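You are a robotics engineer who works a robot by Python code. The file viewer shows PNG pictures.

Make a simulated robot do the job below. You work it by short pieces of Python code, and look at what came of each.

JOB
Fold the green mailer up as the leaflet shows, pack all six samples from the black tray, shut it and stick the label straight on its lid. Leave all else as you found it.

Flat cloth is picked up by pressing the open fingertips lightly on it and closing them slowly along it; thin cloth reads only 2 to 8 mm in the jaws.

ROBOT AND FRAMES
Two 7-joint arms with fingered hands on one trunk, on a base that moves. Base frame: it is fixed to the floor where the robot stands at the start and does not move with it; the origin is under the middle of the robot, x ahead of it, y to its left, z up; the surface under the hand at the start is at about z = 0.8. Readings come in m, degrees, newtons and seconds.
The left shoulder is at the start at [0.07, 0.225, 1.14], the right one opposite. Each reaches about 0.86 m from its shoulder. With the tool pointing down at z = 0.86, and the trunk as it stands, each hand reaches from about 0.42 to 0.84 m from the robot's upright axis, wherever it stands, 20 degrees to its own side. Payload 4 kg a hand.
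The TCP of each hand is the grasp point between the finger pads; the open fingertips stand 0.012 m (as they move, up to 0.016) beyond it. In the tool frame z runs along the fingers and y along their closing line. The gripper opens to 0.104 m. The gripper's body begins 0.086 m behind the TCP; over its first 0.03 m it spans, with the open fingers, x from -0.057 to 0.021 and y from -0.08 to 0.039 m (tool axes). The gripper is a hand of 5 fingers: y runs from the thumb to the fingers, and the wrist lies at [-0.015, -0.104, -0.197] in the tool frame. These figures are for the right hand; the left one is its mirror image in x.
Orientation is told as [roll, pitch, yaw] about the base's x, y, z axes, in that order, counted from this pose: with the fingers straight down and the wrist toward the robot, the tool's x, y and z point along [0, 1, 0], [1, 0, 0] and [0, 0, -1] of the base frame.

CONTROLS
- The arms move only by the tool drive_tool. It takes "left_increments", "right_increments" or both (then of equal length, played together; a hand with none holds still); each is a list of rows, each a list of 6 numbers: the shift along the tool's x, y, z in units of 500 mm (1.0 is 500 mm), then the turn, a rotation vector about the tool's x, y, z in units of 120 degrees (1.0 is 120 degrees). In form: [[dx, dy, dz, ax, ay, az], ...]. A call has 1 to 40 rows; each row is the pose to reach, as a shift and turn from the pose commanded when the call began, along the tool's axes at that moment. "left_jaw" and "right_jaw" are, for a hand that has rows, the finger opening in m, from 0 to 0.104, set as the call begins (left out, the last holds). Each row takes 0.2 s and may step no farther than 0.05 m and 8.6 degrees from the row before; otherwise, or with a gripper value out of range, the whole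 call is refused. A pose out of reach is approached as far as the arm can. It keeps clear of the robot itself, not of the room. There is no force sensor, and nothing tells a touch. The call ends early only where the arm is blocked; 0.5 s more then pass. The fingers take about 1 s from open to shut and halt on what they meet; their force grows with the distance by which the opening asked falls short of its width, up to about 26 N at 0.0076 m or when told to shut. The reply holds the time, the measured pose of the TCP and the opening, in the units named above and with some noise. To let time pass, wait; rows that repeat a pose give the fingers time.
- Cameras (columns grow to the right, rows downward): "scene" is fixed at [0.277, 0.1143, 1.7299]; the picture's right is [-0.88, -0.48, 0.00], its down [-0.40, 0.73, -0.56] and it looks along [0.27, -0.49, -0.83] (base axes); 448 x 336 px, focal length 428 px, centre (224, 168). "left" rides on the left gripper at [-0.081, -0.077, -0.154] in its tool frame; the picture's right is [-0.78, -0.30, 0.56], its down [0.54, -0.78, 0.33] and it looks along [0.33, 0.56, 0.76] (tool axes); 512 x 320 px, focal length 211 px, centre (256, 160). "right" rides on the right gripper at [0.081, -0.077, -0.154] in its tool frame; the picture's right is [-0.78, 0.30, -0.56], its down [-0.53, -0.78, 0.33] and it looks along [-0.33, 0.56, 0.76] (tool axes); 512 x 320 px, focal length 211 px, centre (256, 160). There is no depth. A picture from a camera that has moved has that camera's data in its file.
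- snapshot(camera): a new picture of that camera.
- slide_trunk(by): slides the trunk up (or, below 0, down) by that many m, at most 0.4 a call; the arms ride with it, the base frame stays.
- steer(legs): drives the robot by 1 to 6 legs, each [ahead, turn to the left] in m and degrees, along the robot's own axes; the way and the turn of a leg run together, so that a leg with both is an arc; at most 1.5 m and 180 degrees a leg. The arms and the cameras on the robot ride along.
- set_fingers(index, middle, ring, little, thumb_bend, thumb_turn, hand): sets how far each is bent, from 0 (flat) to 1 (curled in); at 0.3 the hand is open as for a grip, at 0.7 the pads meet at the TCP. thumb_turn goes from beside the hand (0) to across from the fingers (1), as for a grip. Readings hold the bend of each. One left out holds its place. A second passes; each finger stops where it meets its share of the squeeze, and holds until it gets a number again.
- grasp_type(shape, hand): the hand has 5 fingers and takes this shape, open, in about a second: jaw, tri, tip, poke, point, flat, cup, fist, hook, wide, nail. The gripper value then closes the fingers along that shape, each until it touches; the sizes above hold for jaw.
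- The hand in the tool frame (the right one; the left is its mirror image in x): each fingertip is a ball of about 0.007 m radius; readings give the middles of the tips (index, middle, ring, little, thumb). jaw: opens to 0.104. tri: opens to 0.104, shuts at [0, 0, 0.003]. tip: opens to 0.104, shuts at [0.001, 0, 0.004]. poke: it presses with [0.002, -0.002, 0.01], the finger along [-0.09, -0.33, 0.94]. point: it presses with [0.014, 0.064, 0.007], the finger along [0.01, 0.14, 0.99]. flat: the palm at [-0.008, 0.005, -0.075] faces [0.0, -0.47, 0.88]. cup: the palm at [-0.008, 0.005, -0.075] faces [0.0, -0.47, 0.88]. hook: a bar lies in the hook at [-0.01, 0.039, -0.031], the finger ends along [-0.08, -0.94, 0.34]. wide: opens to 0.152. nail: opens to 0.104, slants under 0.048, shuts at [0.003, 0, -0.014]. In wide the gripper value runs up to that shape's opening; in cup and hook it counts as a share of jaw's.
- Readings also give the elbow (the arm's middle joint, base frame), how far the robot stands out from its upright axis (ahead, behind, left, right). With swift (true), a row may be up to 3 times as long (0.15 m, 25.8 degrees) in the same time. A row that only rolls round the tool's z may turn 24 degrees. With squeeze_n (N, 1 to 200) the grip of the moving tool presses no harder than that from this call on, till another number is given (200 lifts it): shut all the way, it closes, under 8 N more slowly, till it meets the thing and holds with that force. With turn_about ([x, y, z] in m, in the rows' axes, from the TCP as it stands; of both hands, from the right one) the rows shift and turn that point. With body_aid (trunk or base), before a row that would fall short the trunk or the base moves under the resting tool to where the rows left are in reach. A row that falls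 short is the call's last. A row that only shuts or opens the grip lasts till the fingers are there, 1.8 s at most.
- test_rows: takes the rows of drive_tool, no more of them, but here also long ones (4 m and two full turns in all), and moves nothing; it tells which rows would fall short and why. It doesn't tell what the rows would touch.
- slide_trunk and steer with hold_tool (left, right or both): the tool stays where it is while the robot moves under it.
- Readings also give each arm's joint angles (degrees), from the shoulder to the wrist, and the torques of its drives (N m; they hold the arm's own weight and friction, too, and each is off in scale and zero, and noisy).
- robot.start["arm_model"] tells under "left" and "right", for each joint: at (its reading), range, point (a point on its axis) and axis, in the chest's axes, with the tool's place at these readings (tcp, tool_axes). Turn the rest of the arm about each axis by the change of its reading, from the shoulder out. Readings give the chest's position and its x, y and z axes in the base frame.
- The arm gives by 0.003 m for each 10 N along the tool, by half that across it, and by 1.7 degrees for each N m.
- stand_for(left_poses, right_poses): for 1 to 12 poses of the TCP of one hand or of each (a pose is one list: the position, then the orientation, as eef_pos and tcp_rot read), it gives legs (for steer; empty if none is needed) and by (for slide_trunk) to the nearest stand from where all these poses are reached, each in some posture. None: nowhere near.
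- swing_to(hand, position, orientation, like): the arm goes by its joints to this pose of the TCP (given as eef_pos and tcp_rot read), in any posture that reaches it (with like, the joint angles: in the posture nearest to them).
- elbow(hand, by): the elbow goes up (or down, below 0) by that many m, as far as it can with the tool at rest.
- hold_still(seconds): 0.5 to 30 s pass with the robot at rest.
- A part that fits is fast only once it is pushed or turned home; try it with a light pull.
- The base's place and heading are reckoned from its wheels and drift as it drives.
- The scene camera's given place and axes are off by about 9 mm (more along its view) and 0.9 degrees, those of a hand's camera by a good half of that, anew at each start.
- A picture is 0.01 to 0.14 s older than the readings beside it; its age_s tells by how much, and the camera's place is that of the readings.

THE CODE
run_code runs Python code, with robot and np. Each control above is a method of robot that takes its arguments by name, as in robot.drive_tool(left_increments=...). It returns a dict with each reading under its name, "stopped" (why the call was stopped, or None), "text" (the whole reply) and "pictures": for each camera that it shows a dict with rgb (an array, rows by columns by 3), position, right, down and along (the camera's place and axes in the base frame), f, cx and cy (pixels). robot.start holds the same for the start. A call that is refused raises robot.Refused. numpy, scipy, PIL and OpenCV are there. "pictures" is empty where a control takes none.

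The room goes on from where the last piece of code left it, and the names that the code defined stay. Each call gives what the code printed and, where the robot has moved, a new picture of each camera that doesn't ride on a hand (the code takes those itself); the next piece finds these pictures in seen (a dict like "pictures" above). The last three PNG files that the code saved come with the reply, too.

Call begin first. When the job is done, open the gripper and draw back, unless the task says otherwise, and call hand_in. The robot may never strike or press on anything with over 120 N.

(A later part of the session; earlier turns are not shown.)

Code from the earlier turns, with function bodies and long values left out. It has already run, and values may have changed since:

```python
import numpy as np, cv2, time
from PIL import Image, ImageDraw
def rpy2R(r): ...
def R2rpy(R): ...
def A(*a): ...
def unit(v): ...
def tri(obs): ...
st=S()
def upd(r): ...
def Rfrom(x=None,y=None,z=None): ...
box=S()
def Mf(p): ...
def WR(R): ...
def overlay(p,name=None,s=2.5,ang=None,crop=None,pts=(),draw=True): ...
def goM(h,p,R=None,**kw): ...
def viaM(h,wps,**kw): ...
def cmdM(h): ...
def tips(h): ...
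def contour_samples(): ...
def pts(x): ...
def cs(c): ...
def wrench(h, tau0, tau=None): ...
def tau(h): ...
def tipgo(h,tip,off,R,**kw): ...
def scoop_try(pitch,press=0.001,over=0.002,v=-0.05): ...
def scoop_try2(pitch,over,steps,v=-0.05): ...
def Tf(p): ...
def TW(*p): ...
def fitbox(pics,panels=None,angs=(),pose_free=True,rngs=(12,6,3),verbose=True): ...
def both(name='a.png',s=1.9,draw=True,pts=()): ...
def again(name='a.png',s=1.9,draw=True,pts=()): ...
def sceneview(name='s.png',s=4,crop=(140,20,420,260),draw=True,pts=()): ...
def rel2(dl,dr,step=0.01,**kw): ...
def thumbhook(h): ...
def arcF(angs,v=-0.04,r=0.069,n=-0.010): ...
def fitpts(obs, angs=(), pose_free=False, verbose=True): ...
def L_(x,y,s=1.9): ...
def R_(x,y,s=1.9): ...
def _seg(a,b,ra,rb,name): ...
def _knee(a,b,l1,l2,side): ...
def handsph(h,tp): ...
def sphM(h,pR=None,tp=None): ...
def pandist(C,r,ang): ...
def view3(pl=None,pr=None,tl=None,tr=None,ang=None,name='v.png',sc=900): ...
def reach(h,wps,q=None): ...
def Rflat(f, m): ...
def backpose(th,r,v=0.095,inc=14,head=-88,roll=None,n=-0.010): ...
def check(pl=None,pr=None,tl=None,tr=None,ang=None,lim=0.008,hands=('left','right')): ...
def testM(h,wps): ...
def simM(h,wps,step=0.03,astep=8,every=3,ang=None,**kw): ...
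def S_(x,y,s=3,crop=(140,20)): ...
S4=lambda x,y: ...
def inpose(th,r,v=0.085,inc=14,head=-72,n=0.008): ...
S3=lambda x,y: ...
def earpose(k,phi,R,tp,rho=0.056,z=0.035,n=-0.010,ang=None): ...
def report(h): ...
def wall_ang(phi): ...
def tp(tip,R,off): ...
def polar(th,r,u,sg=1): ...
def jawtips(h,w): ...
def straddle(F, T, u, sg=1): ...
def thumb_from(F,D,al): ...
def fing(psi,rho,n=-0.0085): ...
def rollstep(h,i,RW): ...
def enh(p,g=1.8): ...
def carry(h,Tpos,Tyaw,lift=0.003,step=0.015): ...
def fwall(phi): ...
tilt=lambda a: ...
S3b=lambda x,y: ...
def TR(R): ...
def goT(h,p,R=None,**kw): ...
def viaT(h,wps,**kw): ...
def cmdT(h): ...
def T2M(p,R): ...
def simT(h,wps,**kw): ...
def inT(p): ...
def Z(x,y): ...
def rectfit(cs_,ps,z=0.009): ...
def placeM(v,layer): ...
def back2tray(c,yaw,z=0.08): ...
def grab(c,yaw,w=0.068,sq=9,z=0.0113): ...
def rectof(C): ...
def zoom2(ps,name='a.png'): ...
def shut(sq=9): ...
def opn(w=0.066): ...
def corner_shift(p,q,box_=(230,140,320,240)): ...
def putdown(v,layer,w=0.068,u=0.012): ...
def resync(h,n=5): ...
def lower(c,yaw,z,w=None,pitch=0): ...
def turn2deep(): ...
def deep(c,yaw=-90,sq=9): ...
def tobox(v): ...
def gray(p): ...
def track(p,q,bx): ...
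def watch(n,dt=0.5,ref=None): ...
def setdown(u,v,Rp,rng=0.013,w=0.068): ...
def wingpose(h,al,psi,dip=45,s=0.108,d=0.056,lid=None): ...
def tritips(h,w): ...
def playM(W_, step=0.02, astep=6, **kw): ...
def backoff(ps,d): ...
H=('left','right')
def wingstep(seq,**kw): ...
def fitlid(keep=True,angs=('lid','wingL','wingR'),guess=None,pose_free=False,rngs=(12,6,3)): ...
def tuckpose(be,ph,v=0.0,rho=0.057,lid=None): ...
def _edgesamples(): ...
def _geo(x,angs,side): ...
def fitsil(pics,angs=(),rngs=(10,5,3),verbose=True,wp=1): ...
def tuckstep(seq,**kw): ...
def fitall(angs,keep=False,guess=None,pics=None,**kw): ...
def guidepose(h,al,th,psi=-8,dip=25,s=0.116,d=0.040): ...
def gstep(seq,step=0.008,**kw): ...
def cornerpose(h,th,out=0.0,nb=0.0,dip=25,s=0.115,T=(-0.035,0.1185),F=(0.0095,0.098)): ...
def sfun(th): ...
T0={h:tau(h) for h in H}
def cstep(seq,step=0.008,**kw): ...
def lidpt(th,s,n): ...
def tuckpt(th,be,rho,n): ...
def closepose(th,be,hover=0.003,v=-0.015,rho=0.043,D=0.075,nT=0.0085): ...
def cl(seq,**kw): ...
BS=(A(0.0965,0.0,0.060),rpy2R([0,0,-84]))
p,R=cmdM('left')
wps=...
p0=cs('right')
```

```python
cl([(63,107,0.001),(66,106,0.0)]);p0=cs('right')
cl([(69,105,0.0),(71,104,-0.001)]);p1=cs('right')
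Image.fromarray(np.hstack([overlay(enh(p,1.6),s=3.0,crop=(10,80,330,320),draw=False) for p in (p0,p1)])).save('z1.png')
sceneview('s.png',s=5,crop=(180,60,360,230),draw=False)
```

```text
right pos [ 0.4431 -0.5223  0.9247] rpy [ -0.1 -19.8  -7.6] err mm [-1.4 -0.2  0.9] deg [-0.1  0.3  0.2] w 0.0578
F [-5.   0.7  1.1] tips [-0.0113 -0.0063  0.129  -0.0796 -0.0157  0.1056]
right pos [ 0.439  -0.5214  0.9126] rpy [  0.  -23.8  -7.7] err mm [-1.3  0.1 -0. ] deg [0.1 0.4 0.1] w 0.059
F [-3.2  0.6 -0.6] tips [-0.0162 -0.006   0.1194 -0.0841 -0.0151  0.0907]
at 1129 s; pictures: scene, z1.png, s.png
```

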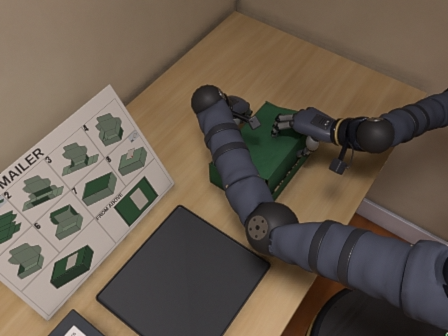

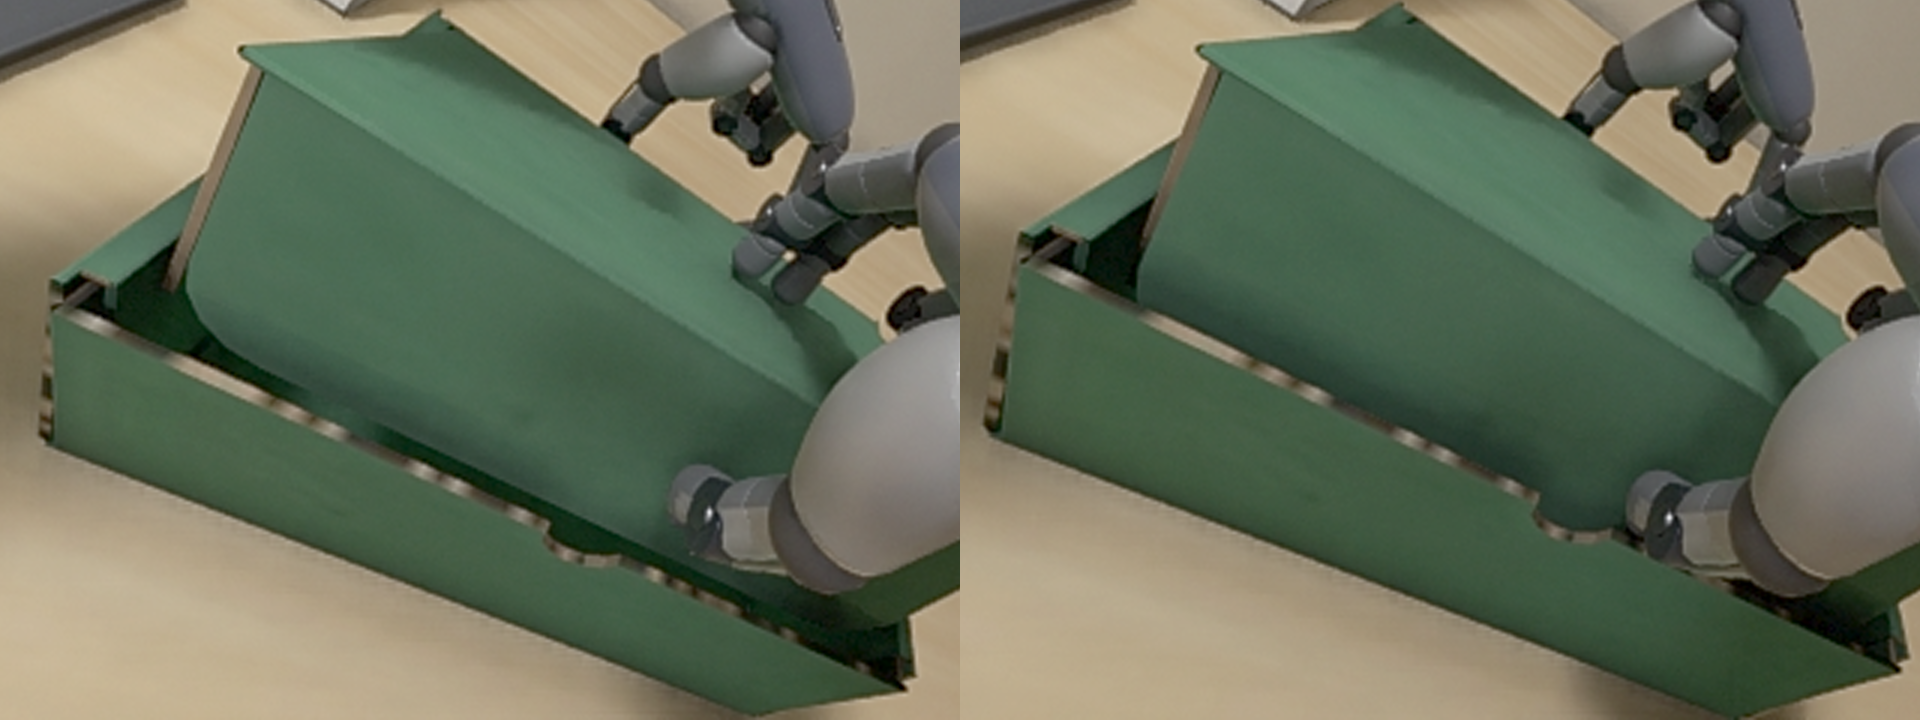

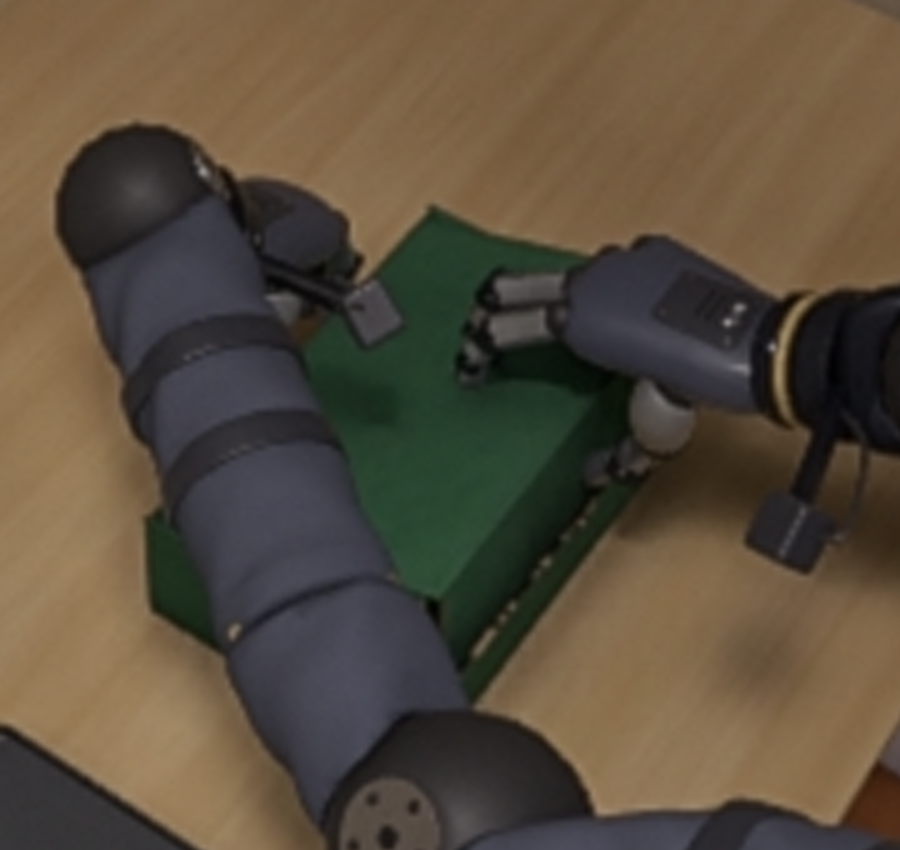

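```python
def fingpose(th,s,pitch,n=0.0085,v=-0.015):
    F=lidpt(th,s,n);R=rpy2R([0,pitch,0]);return A(F[0],v,F[1])-R@A(0,0.037,0.004),R
viaM('right',[fingpose(71,0.112,-20,0.0075),fingpose(71,0.130,-12,0.0075)],step=0.005,astep=3)
obsL=(A(-0.03,0.215,0.115),rpy2R([-15,-25,-70]))
wps=[(BS[0]+A(0.012,0,0),BS[1]),(BS[0]+A(0.02,0.02,0.07),BS[1]),(A(0.07,0.17,0.16),rpy2R([-10,-10,-75])),obsL]
simM('left',wps,every=4,lim=0.008)
viaM('left',wps,step=0.025)
both('b.png',draw=False);fitall(('back','lid'),guess=dict(lid=70,tuck=97,front=84),rngs=(6,3))
```

```text
right pos [ 0.4138 -0.5184  0.9305] rpy [ -0.2 -12.   -7.8] err mm [ 0.9 -0.7  0.5] deg [-0.2  0.  -0. ] w 0.0609
0 [ 63.  10. -46.  41.  75. -71. -59.]  [-0.15  0.38  0.26] LR 73(cam,i1)
4 [ 65.  18. -43.  52.  78. -80. -52.]  [-0.14  0.42  0.27] LR 118(i1,m1)
8 [ 57.  33. -34.  66.  89. -84. -48.]  [-0.18  0.51  0.25] LR 149(iT,m1)
12 [ 30.  47. -19.  85. 104. -76. -50.]  [-0.27  0.6   0.2 ] LR 160(iT,i2)
13 [ 22.  49. -14.  89. 109. -73. -53.]  [-0.31  0.61  0.2 ] LR 168(iT,i2)
left pos [ 0.4925 -0.2959  0.9203] rpy [-14.7 -25.  -78. ] err mm [1.2 0.5 0.9] deg [ 0.1 -0.3 -0. ] w 0.0697
box T [0.0102 0.1218] yaw -0.02 {'back': 93.5, 'lid': 67.4} [123, 118, 128] med 0.33
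at 1135 s; pictures: scene, b.png, a.png, s.png
```

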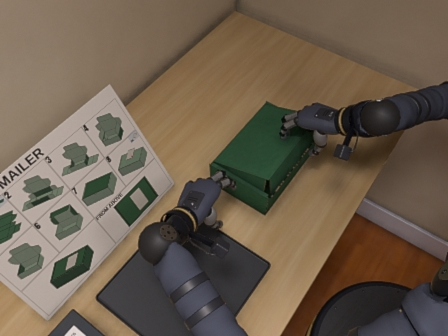

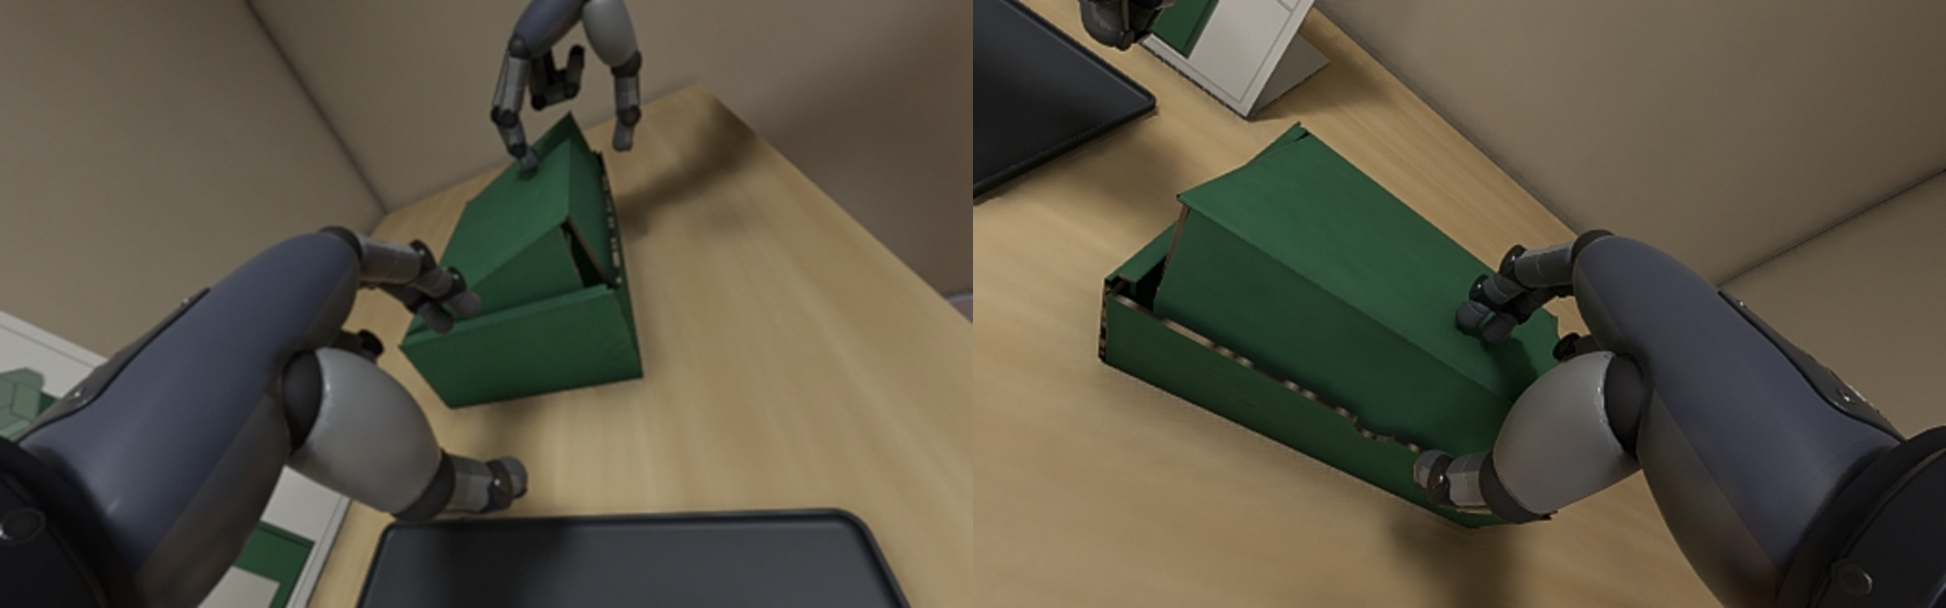

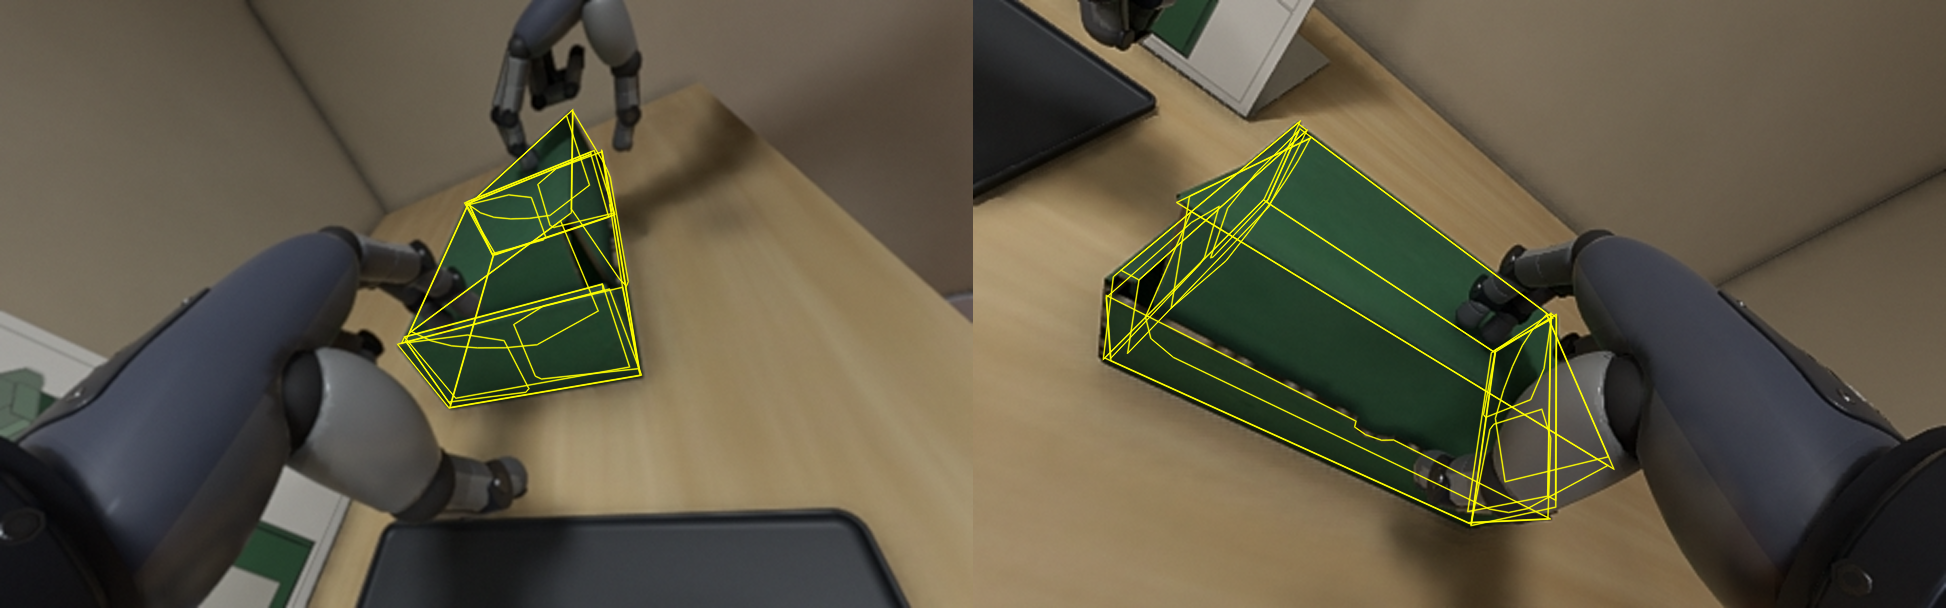

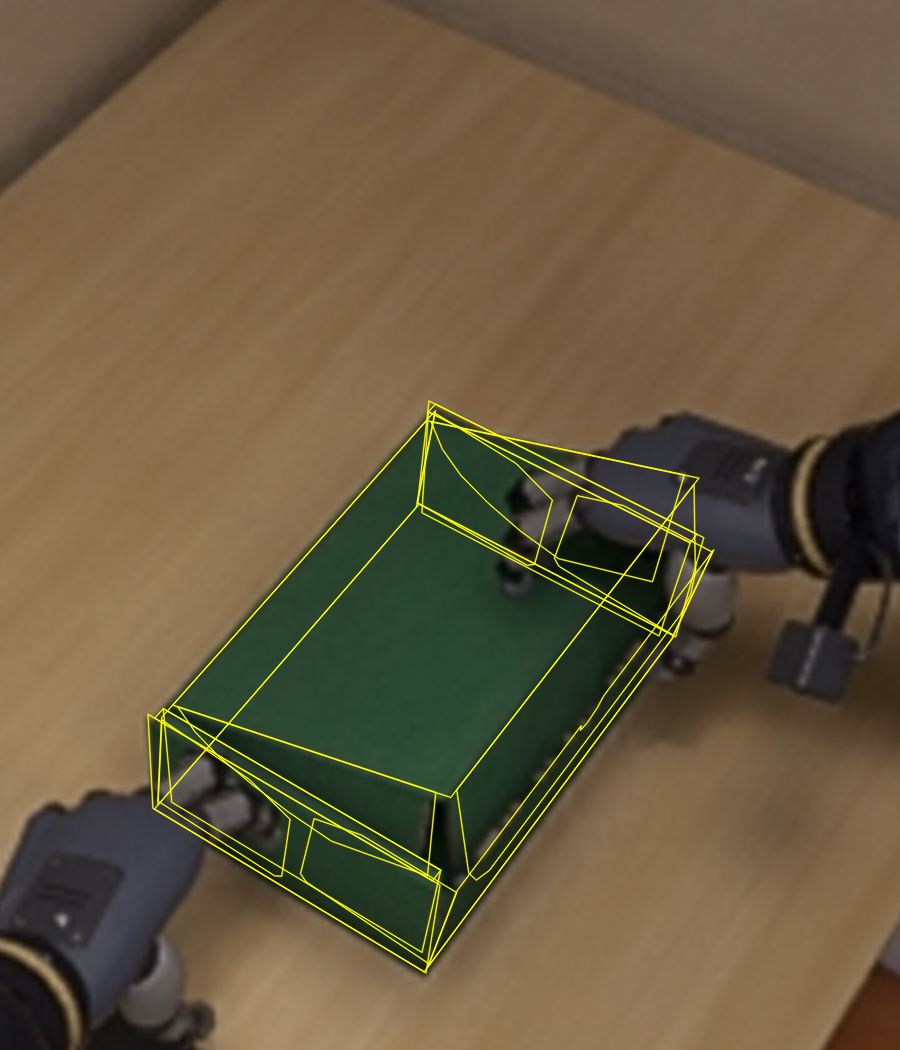

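```python
t0=tau('right')
for th in (75,79,83,86,88,89,90,91,92,93):
    goM('right',*fingpose(th,0.132,-10),step=0.005,quiet=True);F=wrench('right',t0);print(th,np.round(F,1),Mf(tips('right'))[[0,1]].mean(0))
    if F[2]>14: break
both('b.png',draw=False)
Image.fromarray(np.hstack([overlay(enh(st.pl,1.5),s=5,crop=(190,70,370,230),draw=False),overlay(enh(st.pr,1.5),s=3.2,crop=(20,50,340,300),draw=False)])).save('z1.png')
```

```text
75 [1.5 0.4 2.4] [-0.0435 -0.0152  0.125 ]
79 [2.4 0.6 2.7] [-0.0487 -0.0179  0.1156]
83 [ 0.9 -1.2  2.5] [-0.0508 -0.0162  0.1037]
86 [ 0.3 -0.   2.5] [-0.0513 -0.0161  0.0997]
88 [-0.3 -0.5  2.3] [-0.052  -0.0153  0.0958]
89 [-0.4 -0.7  2.5] [-0.0519 -0.0161  0.0928]
90 [-0.3 -1.   2. ] [-0.0515 -0.0161  0.0899]
91 [ 1.3 -0.4  1.1] [-0.0515 -0.0167  0.0879]
92 [0.9 0.3 1.8] [-0.0504 -0.016   0.0845]
93 [0.9 0.3 4.6] [-0.0501 -0.0168  0.085 ]
at 1142 s; pictures: scene, b.png, z1.png
```

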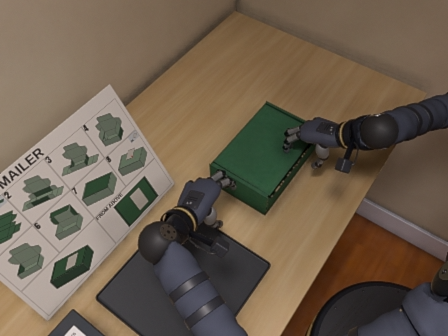

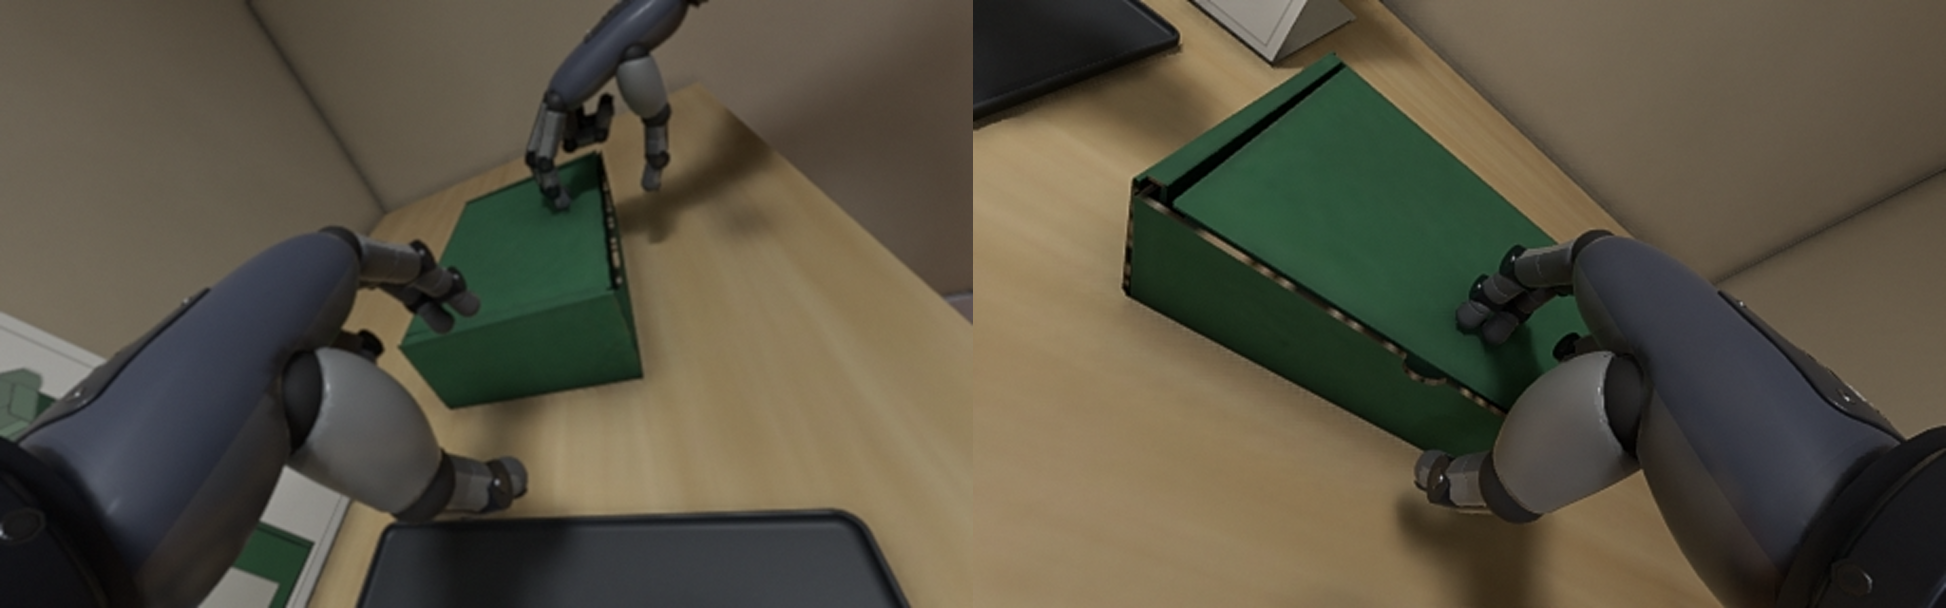

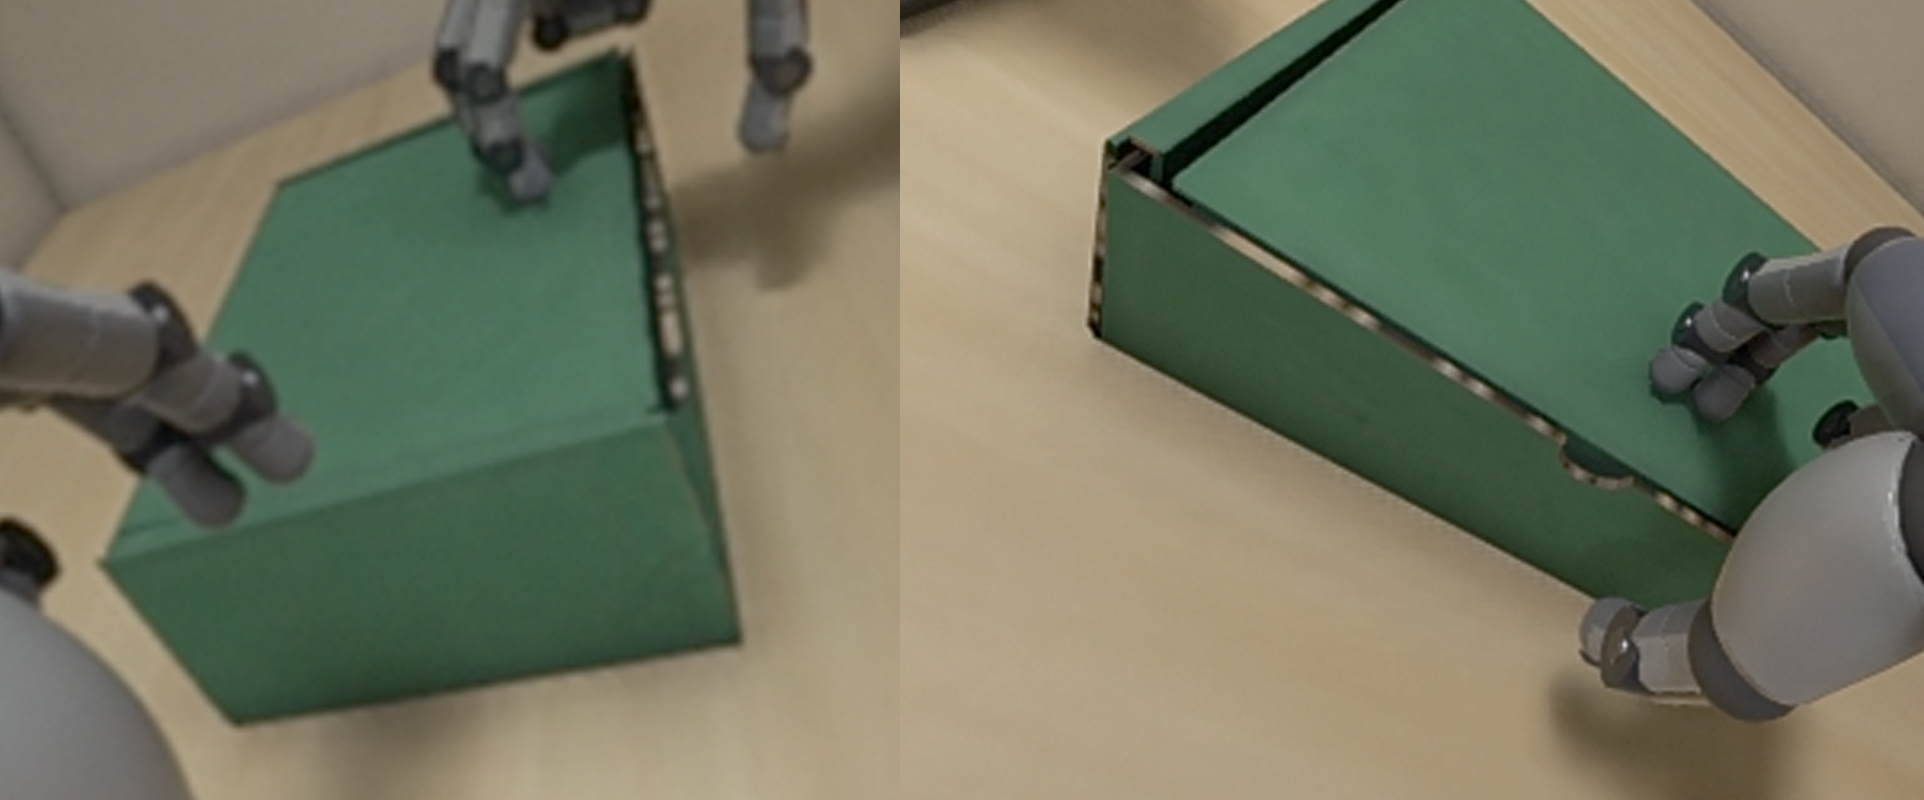

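```python
goM('right',*fingpose(94,0.132,-10),step=0.005,quiet=True);print(wrench('right',t0),Mf(tips('right'))[[0,1]].mean(0));upd(robot.hold_still(seconds=1))
p0=cs('left')
goM('right',*fingpose(86,0.132,-10),step=0.002,quiet=True);print(wrench('right',t0));p1=cs('left')
goM('right',cmdM('right')[0]+A(0,0,0.035),step=0.004,quiet=True);upd(robot.hold_still(seconds=2));p2=cs('left')
Image.fromarray(np.hstack([overlay(enh(p,1.5),s=4.2,crop=(200,60,350,225),draw=False) for p in (p0,p1,p2)])).save('z1.png')
both('b.png',draw=False);fitall(('back','lid'),guess=dict(back=91,lid=88,tuck=90,front=86),rngs=(6,3))
```

```text
[-0.3485 -1.3503 10.1984] [-0.051  -0.0166  0.085 ]
[ 0.9408 -0.1027 -0.614 ]
box T [0.0098 0.1232] yaw 0.29 {'back': 93.0, 'lid': 90.5} [128, 104, 167] med 0.64
at 1150 s; pictures: scene, b.png, a.png, s.png
```

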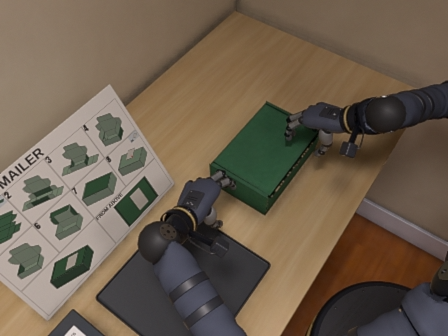

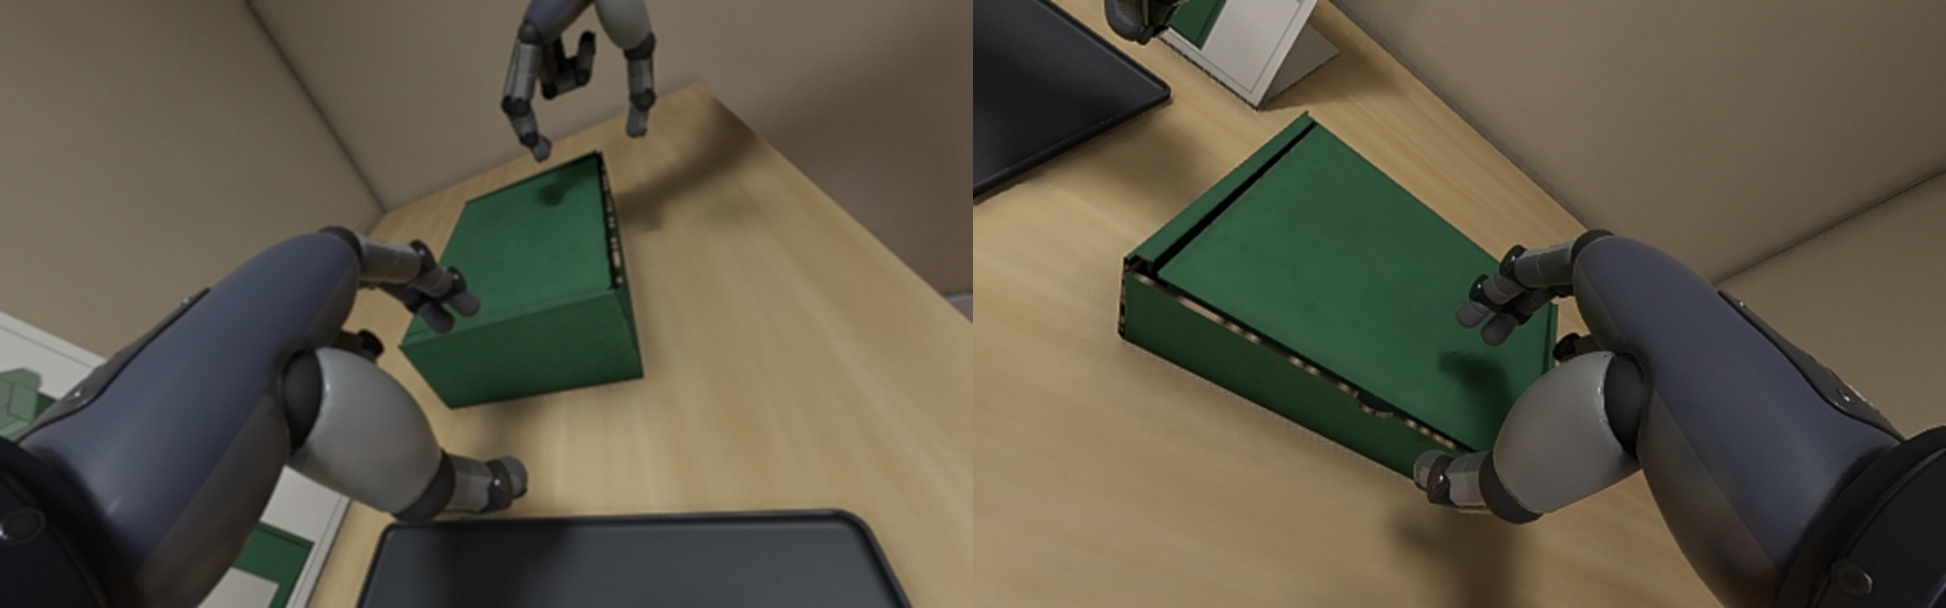

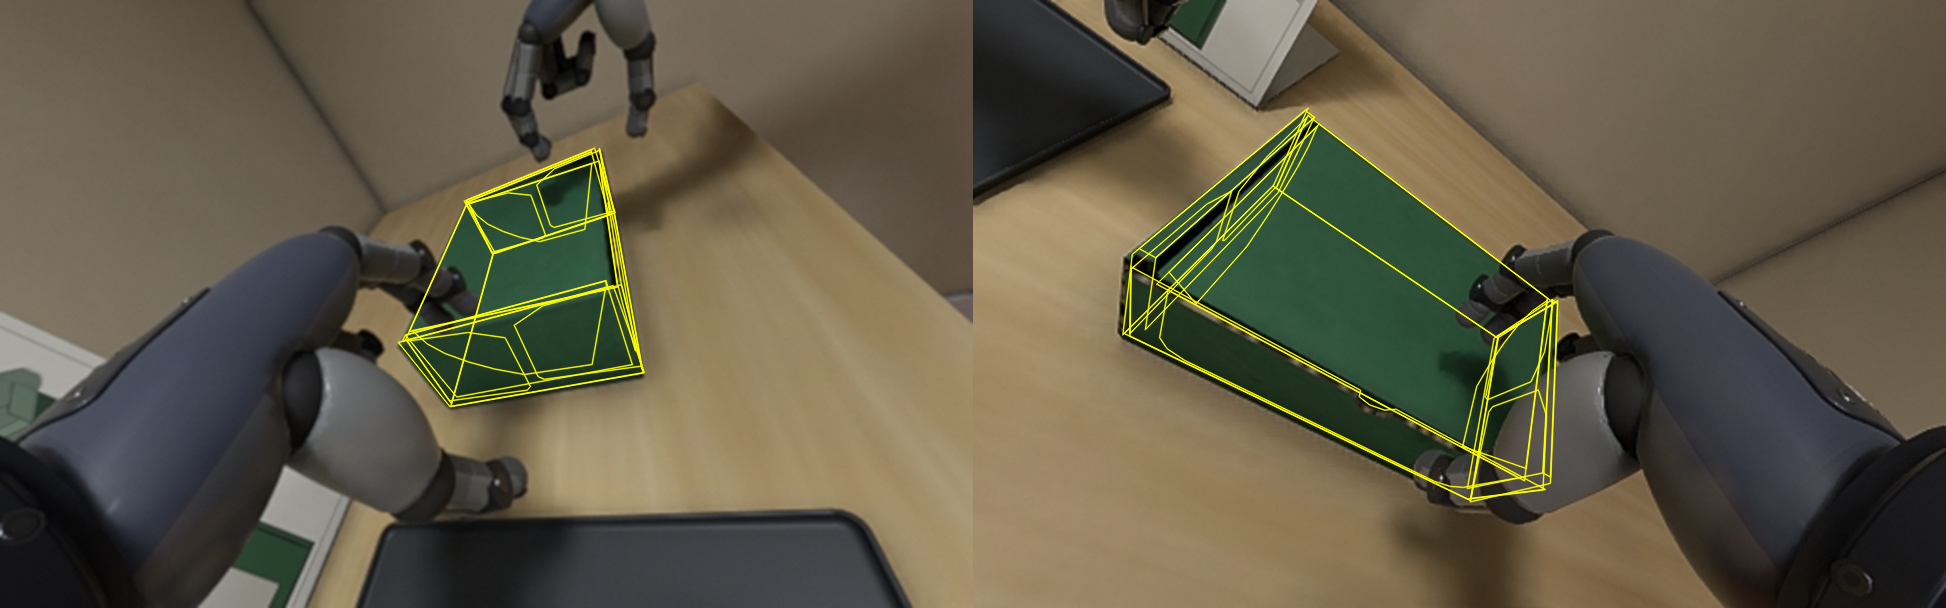

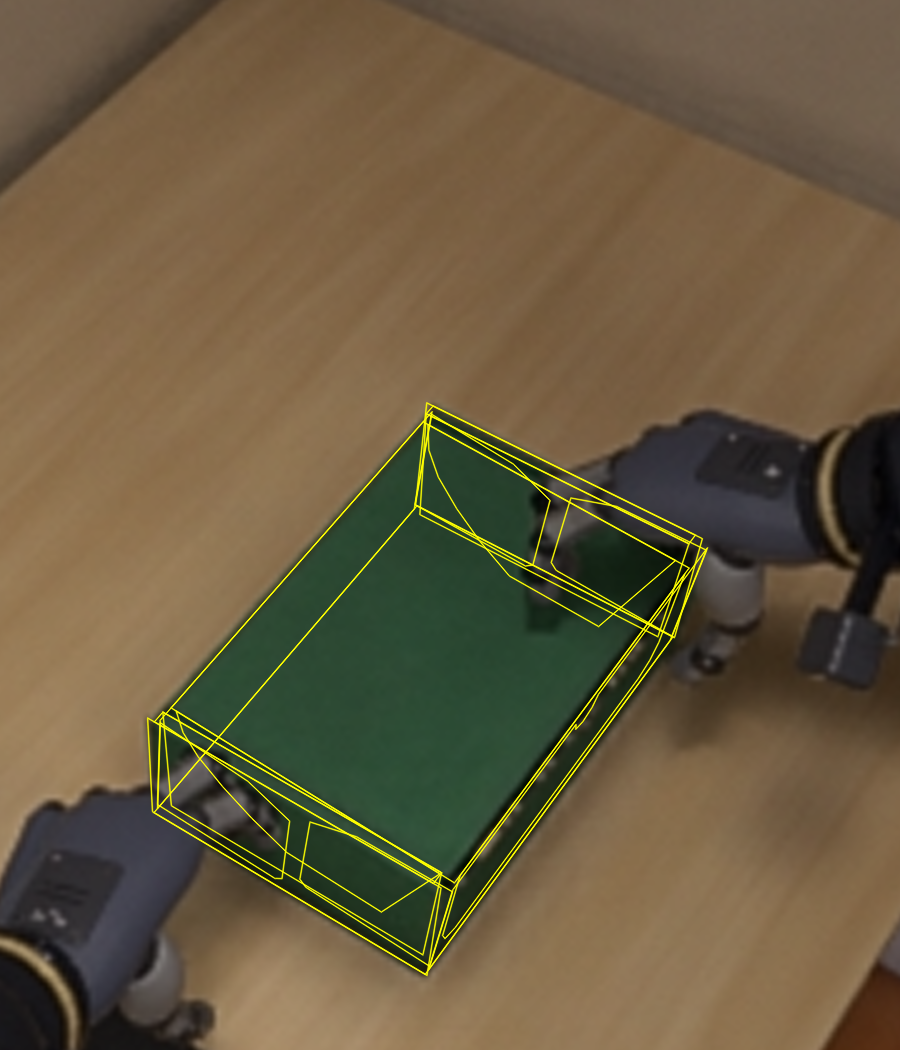

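```python
def frontpose(uT,uF,v=-0.025,zT=0.069,zF=0.0835):
    T=A(uT,v,zT);F=A(uF,v,zF);R=Rfrom(x=A(0,1,0),y=unit(F-T));return ((T+F)/2-0.0035*R[:,2],R),np.linalg.norm(F-T)-0.015
ps_,w=frontpose(-0.104,-0.04)
viaM('right',[(ps_[0]+A(0,0,0.03),ps_[1])],jaw=w,quiet=True);t0=tau('right')
viaM('right',[(ps_[0]+A(0,0,0.006),ps_[1]),ps_],step=0.006,quiet=True);print(wrench('right',t0),Mf(tips('right'))[[0,1,4]].ravel());p0=cs('left')
for uT in (-0.096,-0.089):
    ps_,w=frontpose(uT,-0.04);goM('right',*ps_,jaw=w,step=0.002,quiet=True);upd(robot.hold_still(seconds=0.7));print(uT,wrench('right',t0),Mf(tips('right'))[[0,1,4]].ravel())
p1=cs('left')
ps_,w=frontpose(-0.104,-0.04);goM('right',*ps_,jaw=w,step=0.003,quiet=True);upd(robot.hold_still(seconds=0.6))
goM('right',ps_[0]+A(0,0,0.05),step=0.01,quiet=True);p2=cs('left')
Image.fromarray(np.hstack([overlay(enh(p,1.5),s=6.3,crop=(260,65,360,215),draw=False) for p in (p0,p1,p2)])).save('z1.png')
both('a.png',draw=False)
```

```text
[0.6884 0.85   2.0389] [-0.0407 -0.0175  0.0843 -0.0403 -0.0341  0.085  -0.1046 -0.0261  0.0708]
-0.096 [-0.5111  0.0816  2.8942] [-0.0371 -0.0167  0.0837 -0.0394 -0.0342  0.0839 -0.0958 -0.0264  0.0694]
-0.089 [-1.2298 -0.3388  3.2337] [-0.0396 -0.0176  0.0844 -0.0397 -0.0355  0.0848 -0.0888 -0.0261  0.0707]
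at 1158 s; pictures: scene, z1.png, a.png
```

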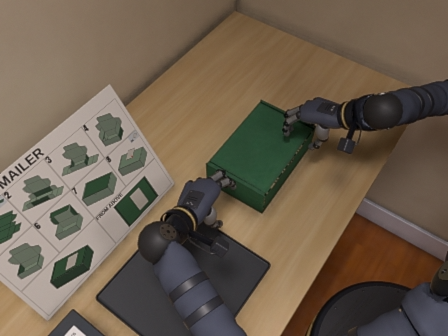

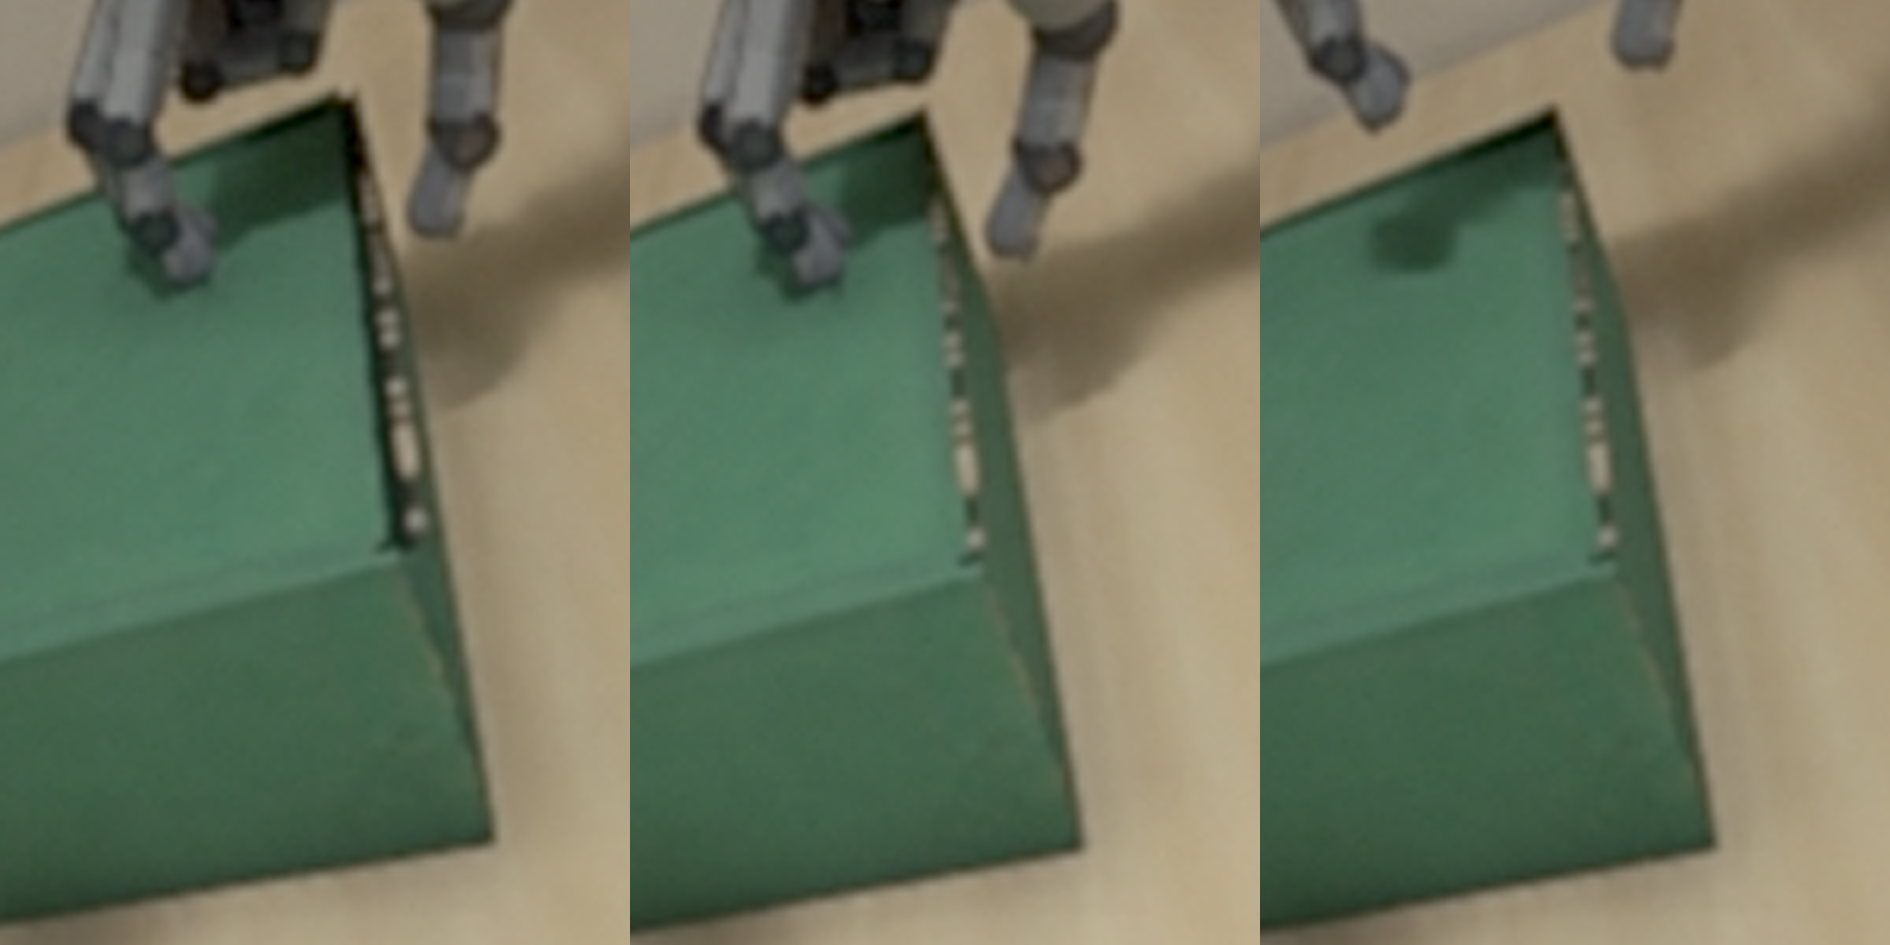

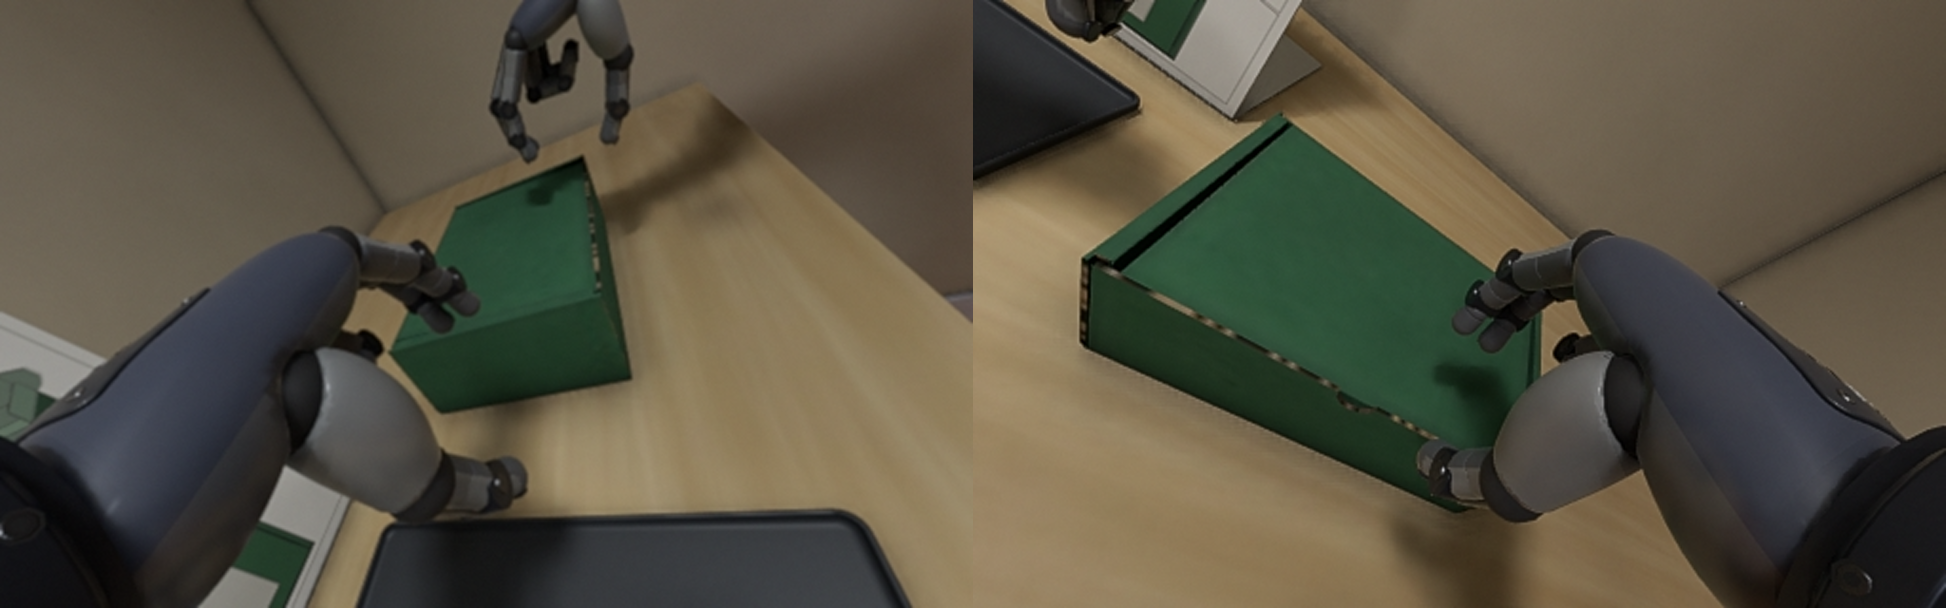

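```python
goM('right',A(-0.07,-0.16,0.17),rpy2R([10,-15,55]),step=0.03,astep=8)
box.o=box.o+WR(np.eye(3))@A(0.009,0,0)
both('a.png',draw=False);fitall(('back','front'),guess=dict(back=92,lid=90,tuck=90,front=89),rngs=(6,3))
v=(A(0.06,0.45,0.075),rpy2R([0,-25,-35]))
simT('left',[v],every=3)
goT('left',*v);p=inT(cs('left'));st.leaf=p
overlay(p,'b.png',s=3.6,draw=False)
```

```text
right pos [ 0.402  -0.6657  0.9756] rpy [  9.9 -15.1  48.3] err mm [ 1.7 -0.8  1.2] deg [ 0.  -0.1  0.2] w 0.0503
  !! right elbow T [-0.3818 -0.3138  0.264 ]
box T [0.0224 0.1261] yaw 1.39 {'back': 93.3, 'front': 88.9} [151, 102, 225] med 0.38
0 [ 17.  50. -10.  91. 106. -67. -51.]  [-0.32  0.62  0.2 ] LR 320(iT,iT)
3 [  6.  54.  -4.  96.  95. -47. -42.]  [-0.36  0.64  0.2 ] LR 391(iT,iT)
5 [  1.  55.  -4.  98.  80. -34. -29.]  [-0.38  0.65  0.21] LR 438(i1,m1)
left pos [ 0.579  -0.1955  0.8793] rpy [ -0.1 -25.1 -42.3] err mm [-1.   1.1 -0.1] deg [-0.1 -0.  -0.1] w 0.0697
  !! right elbow T [-0.3789 -0.3164  0.2623]
at 1162 s; pictures: scene, a.png, s.png, b.png
```

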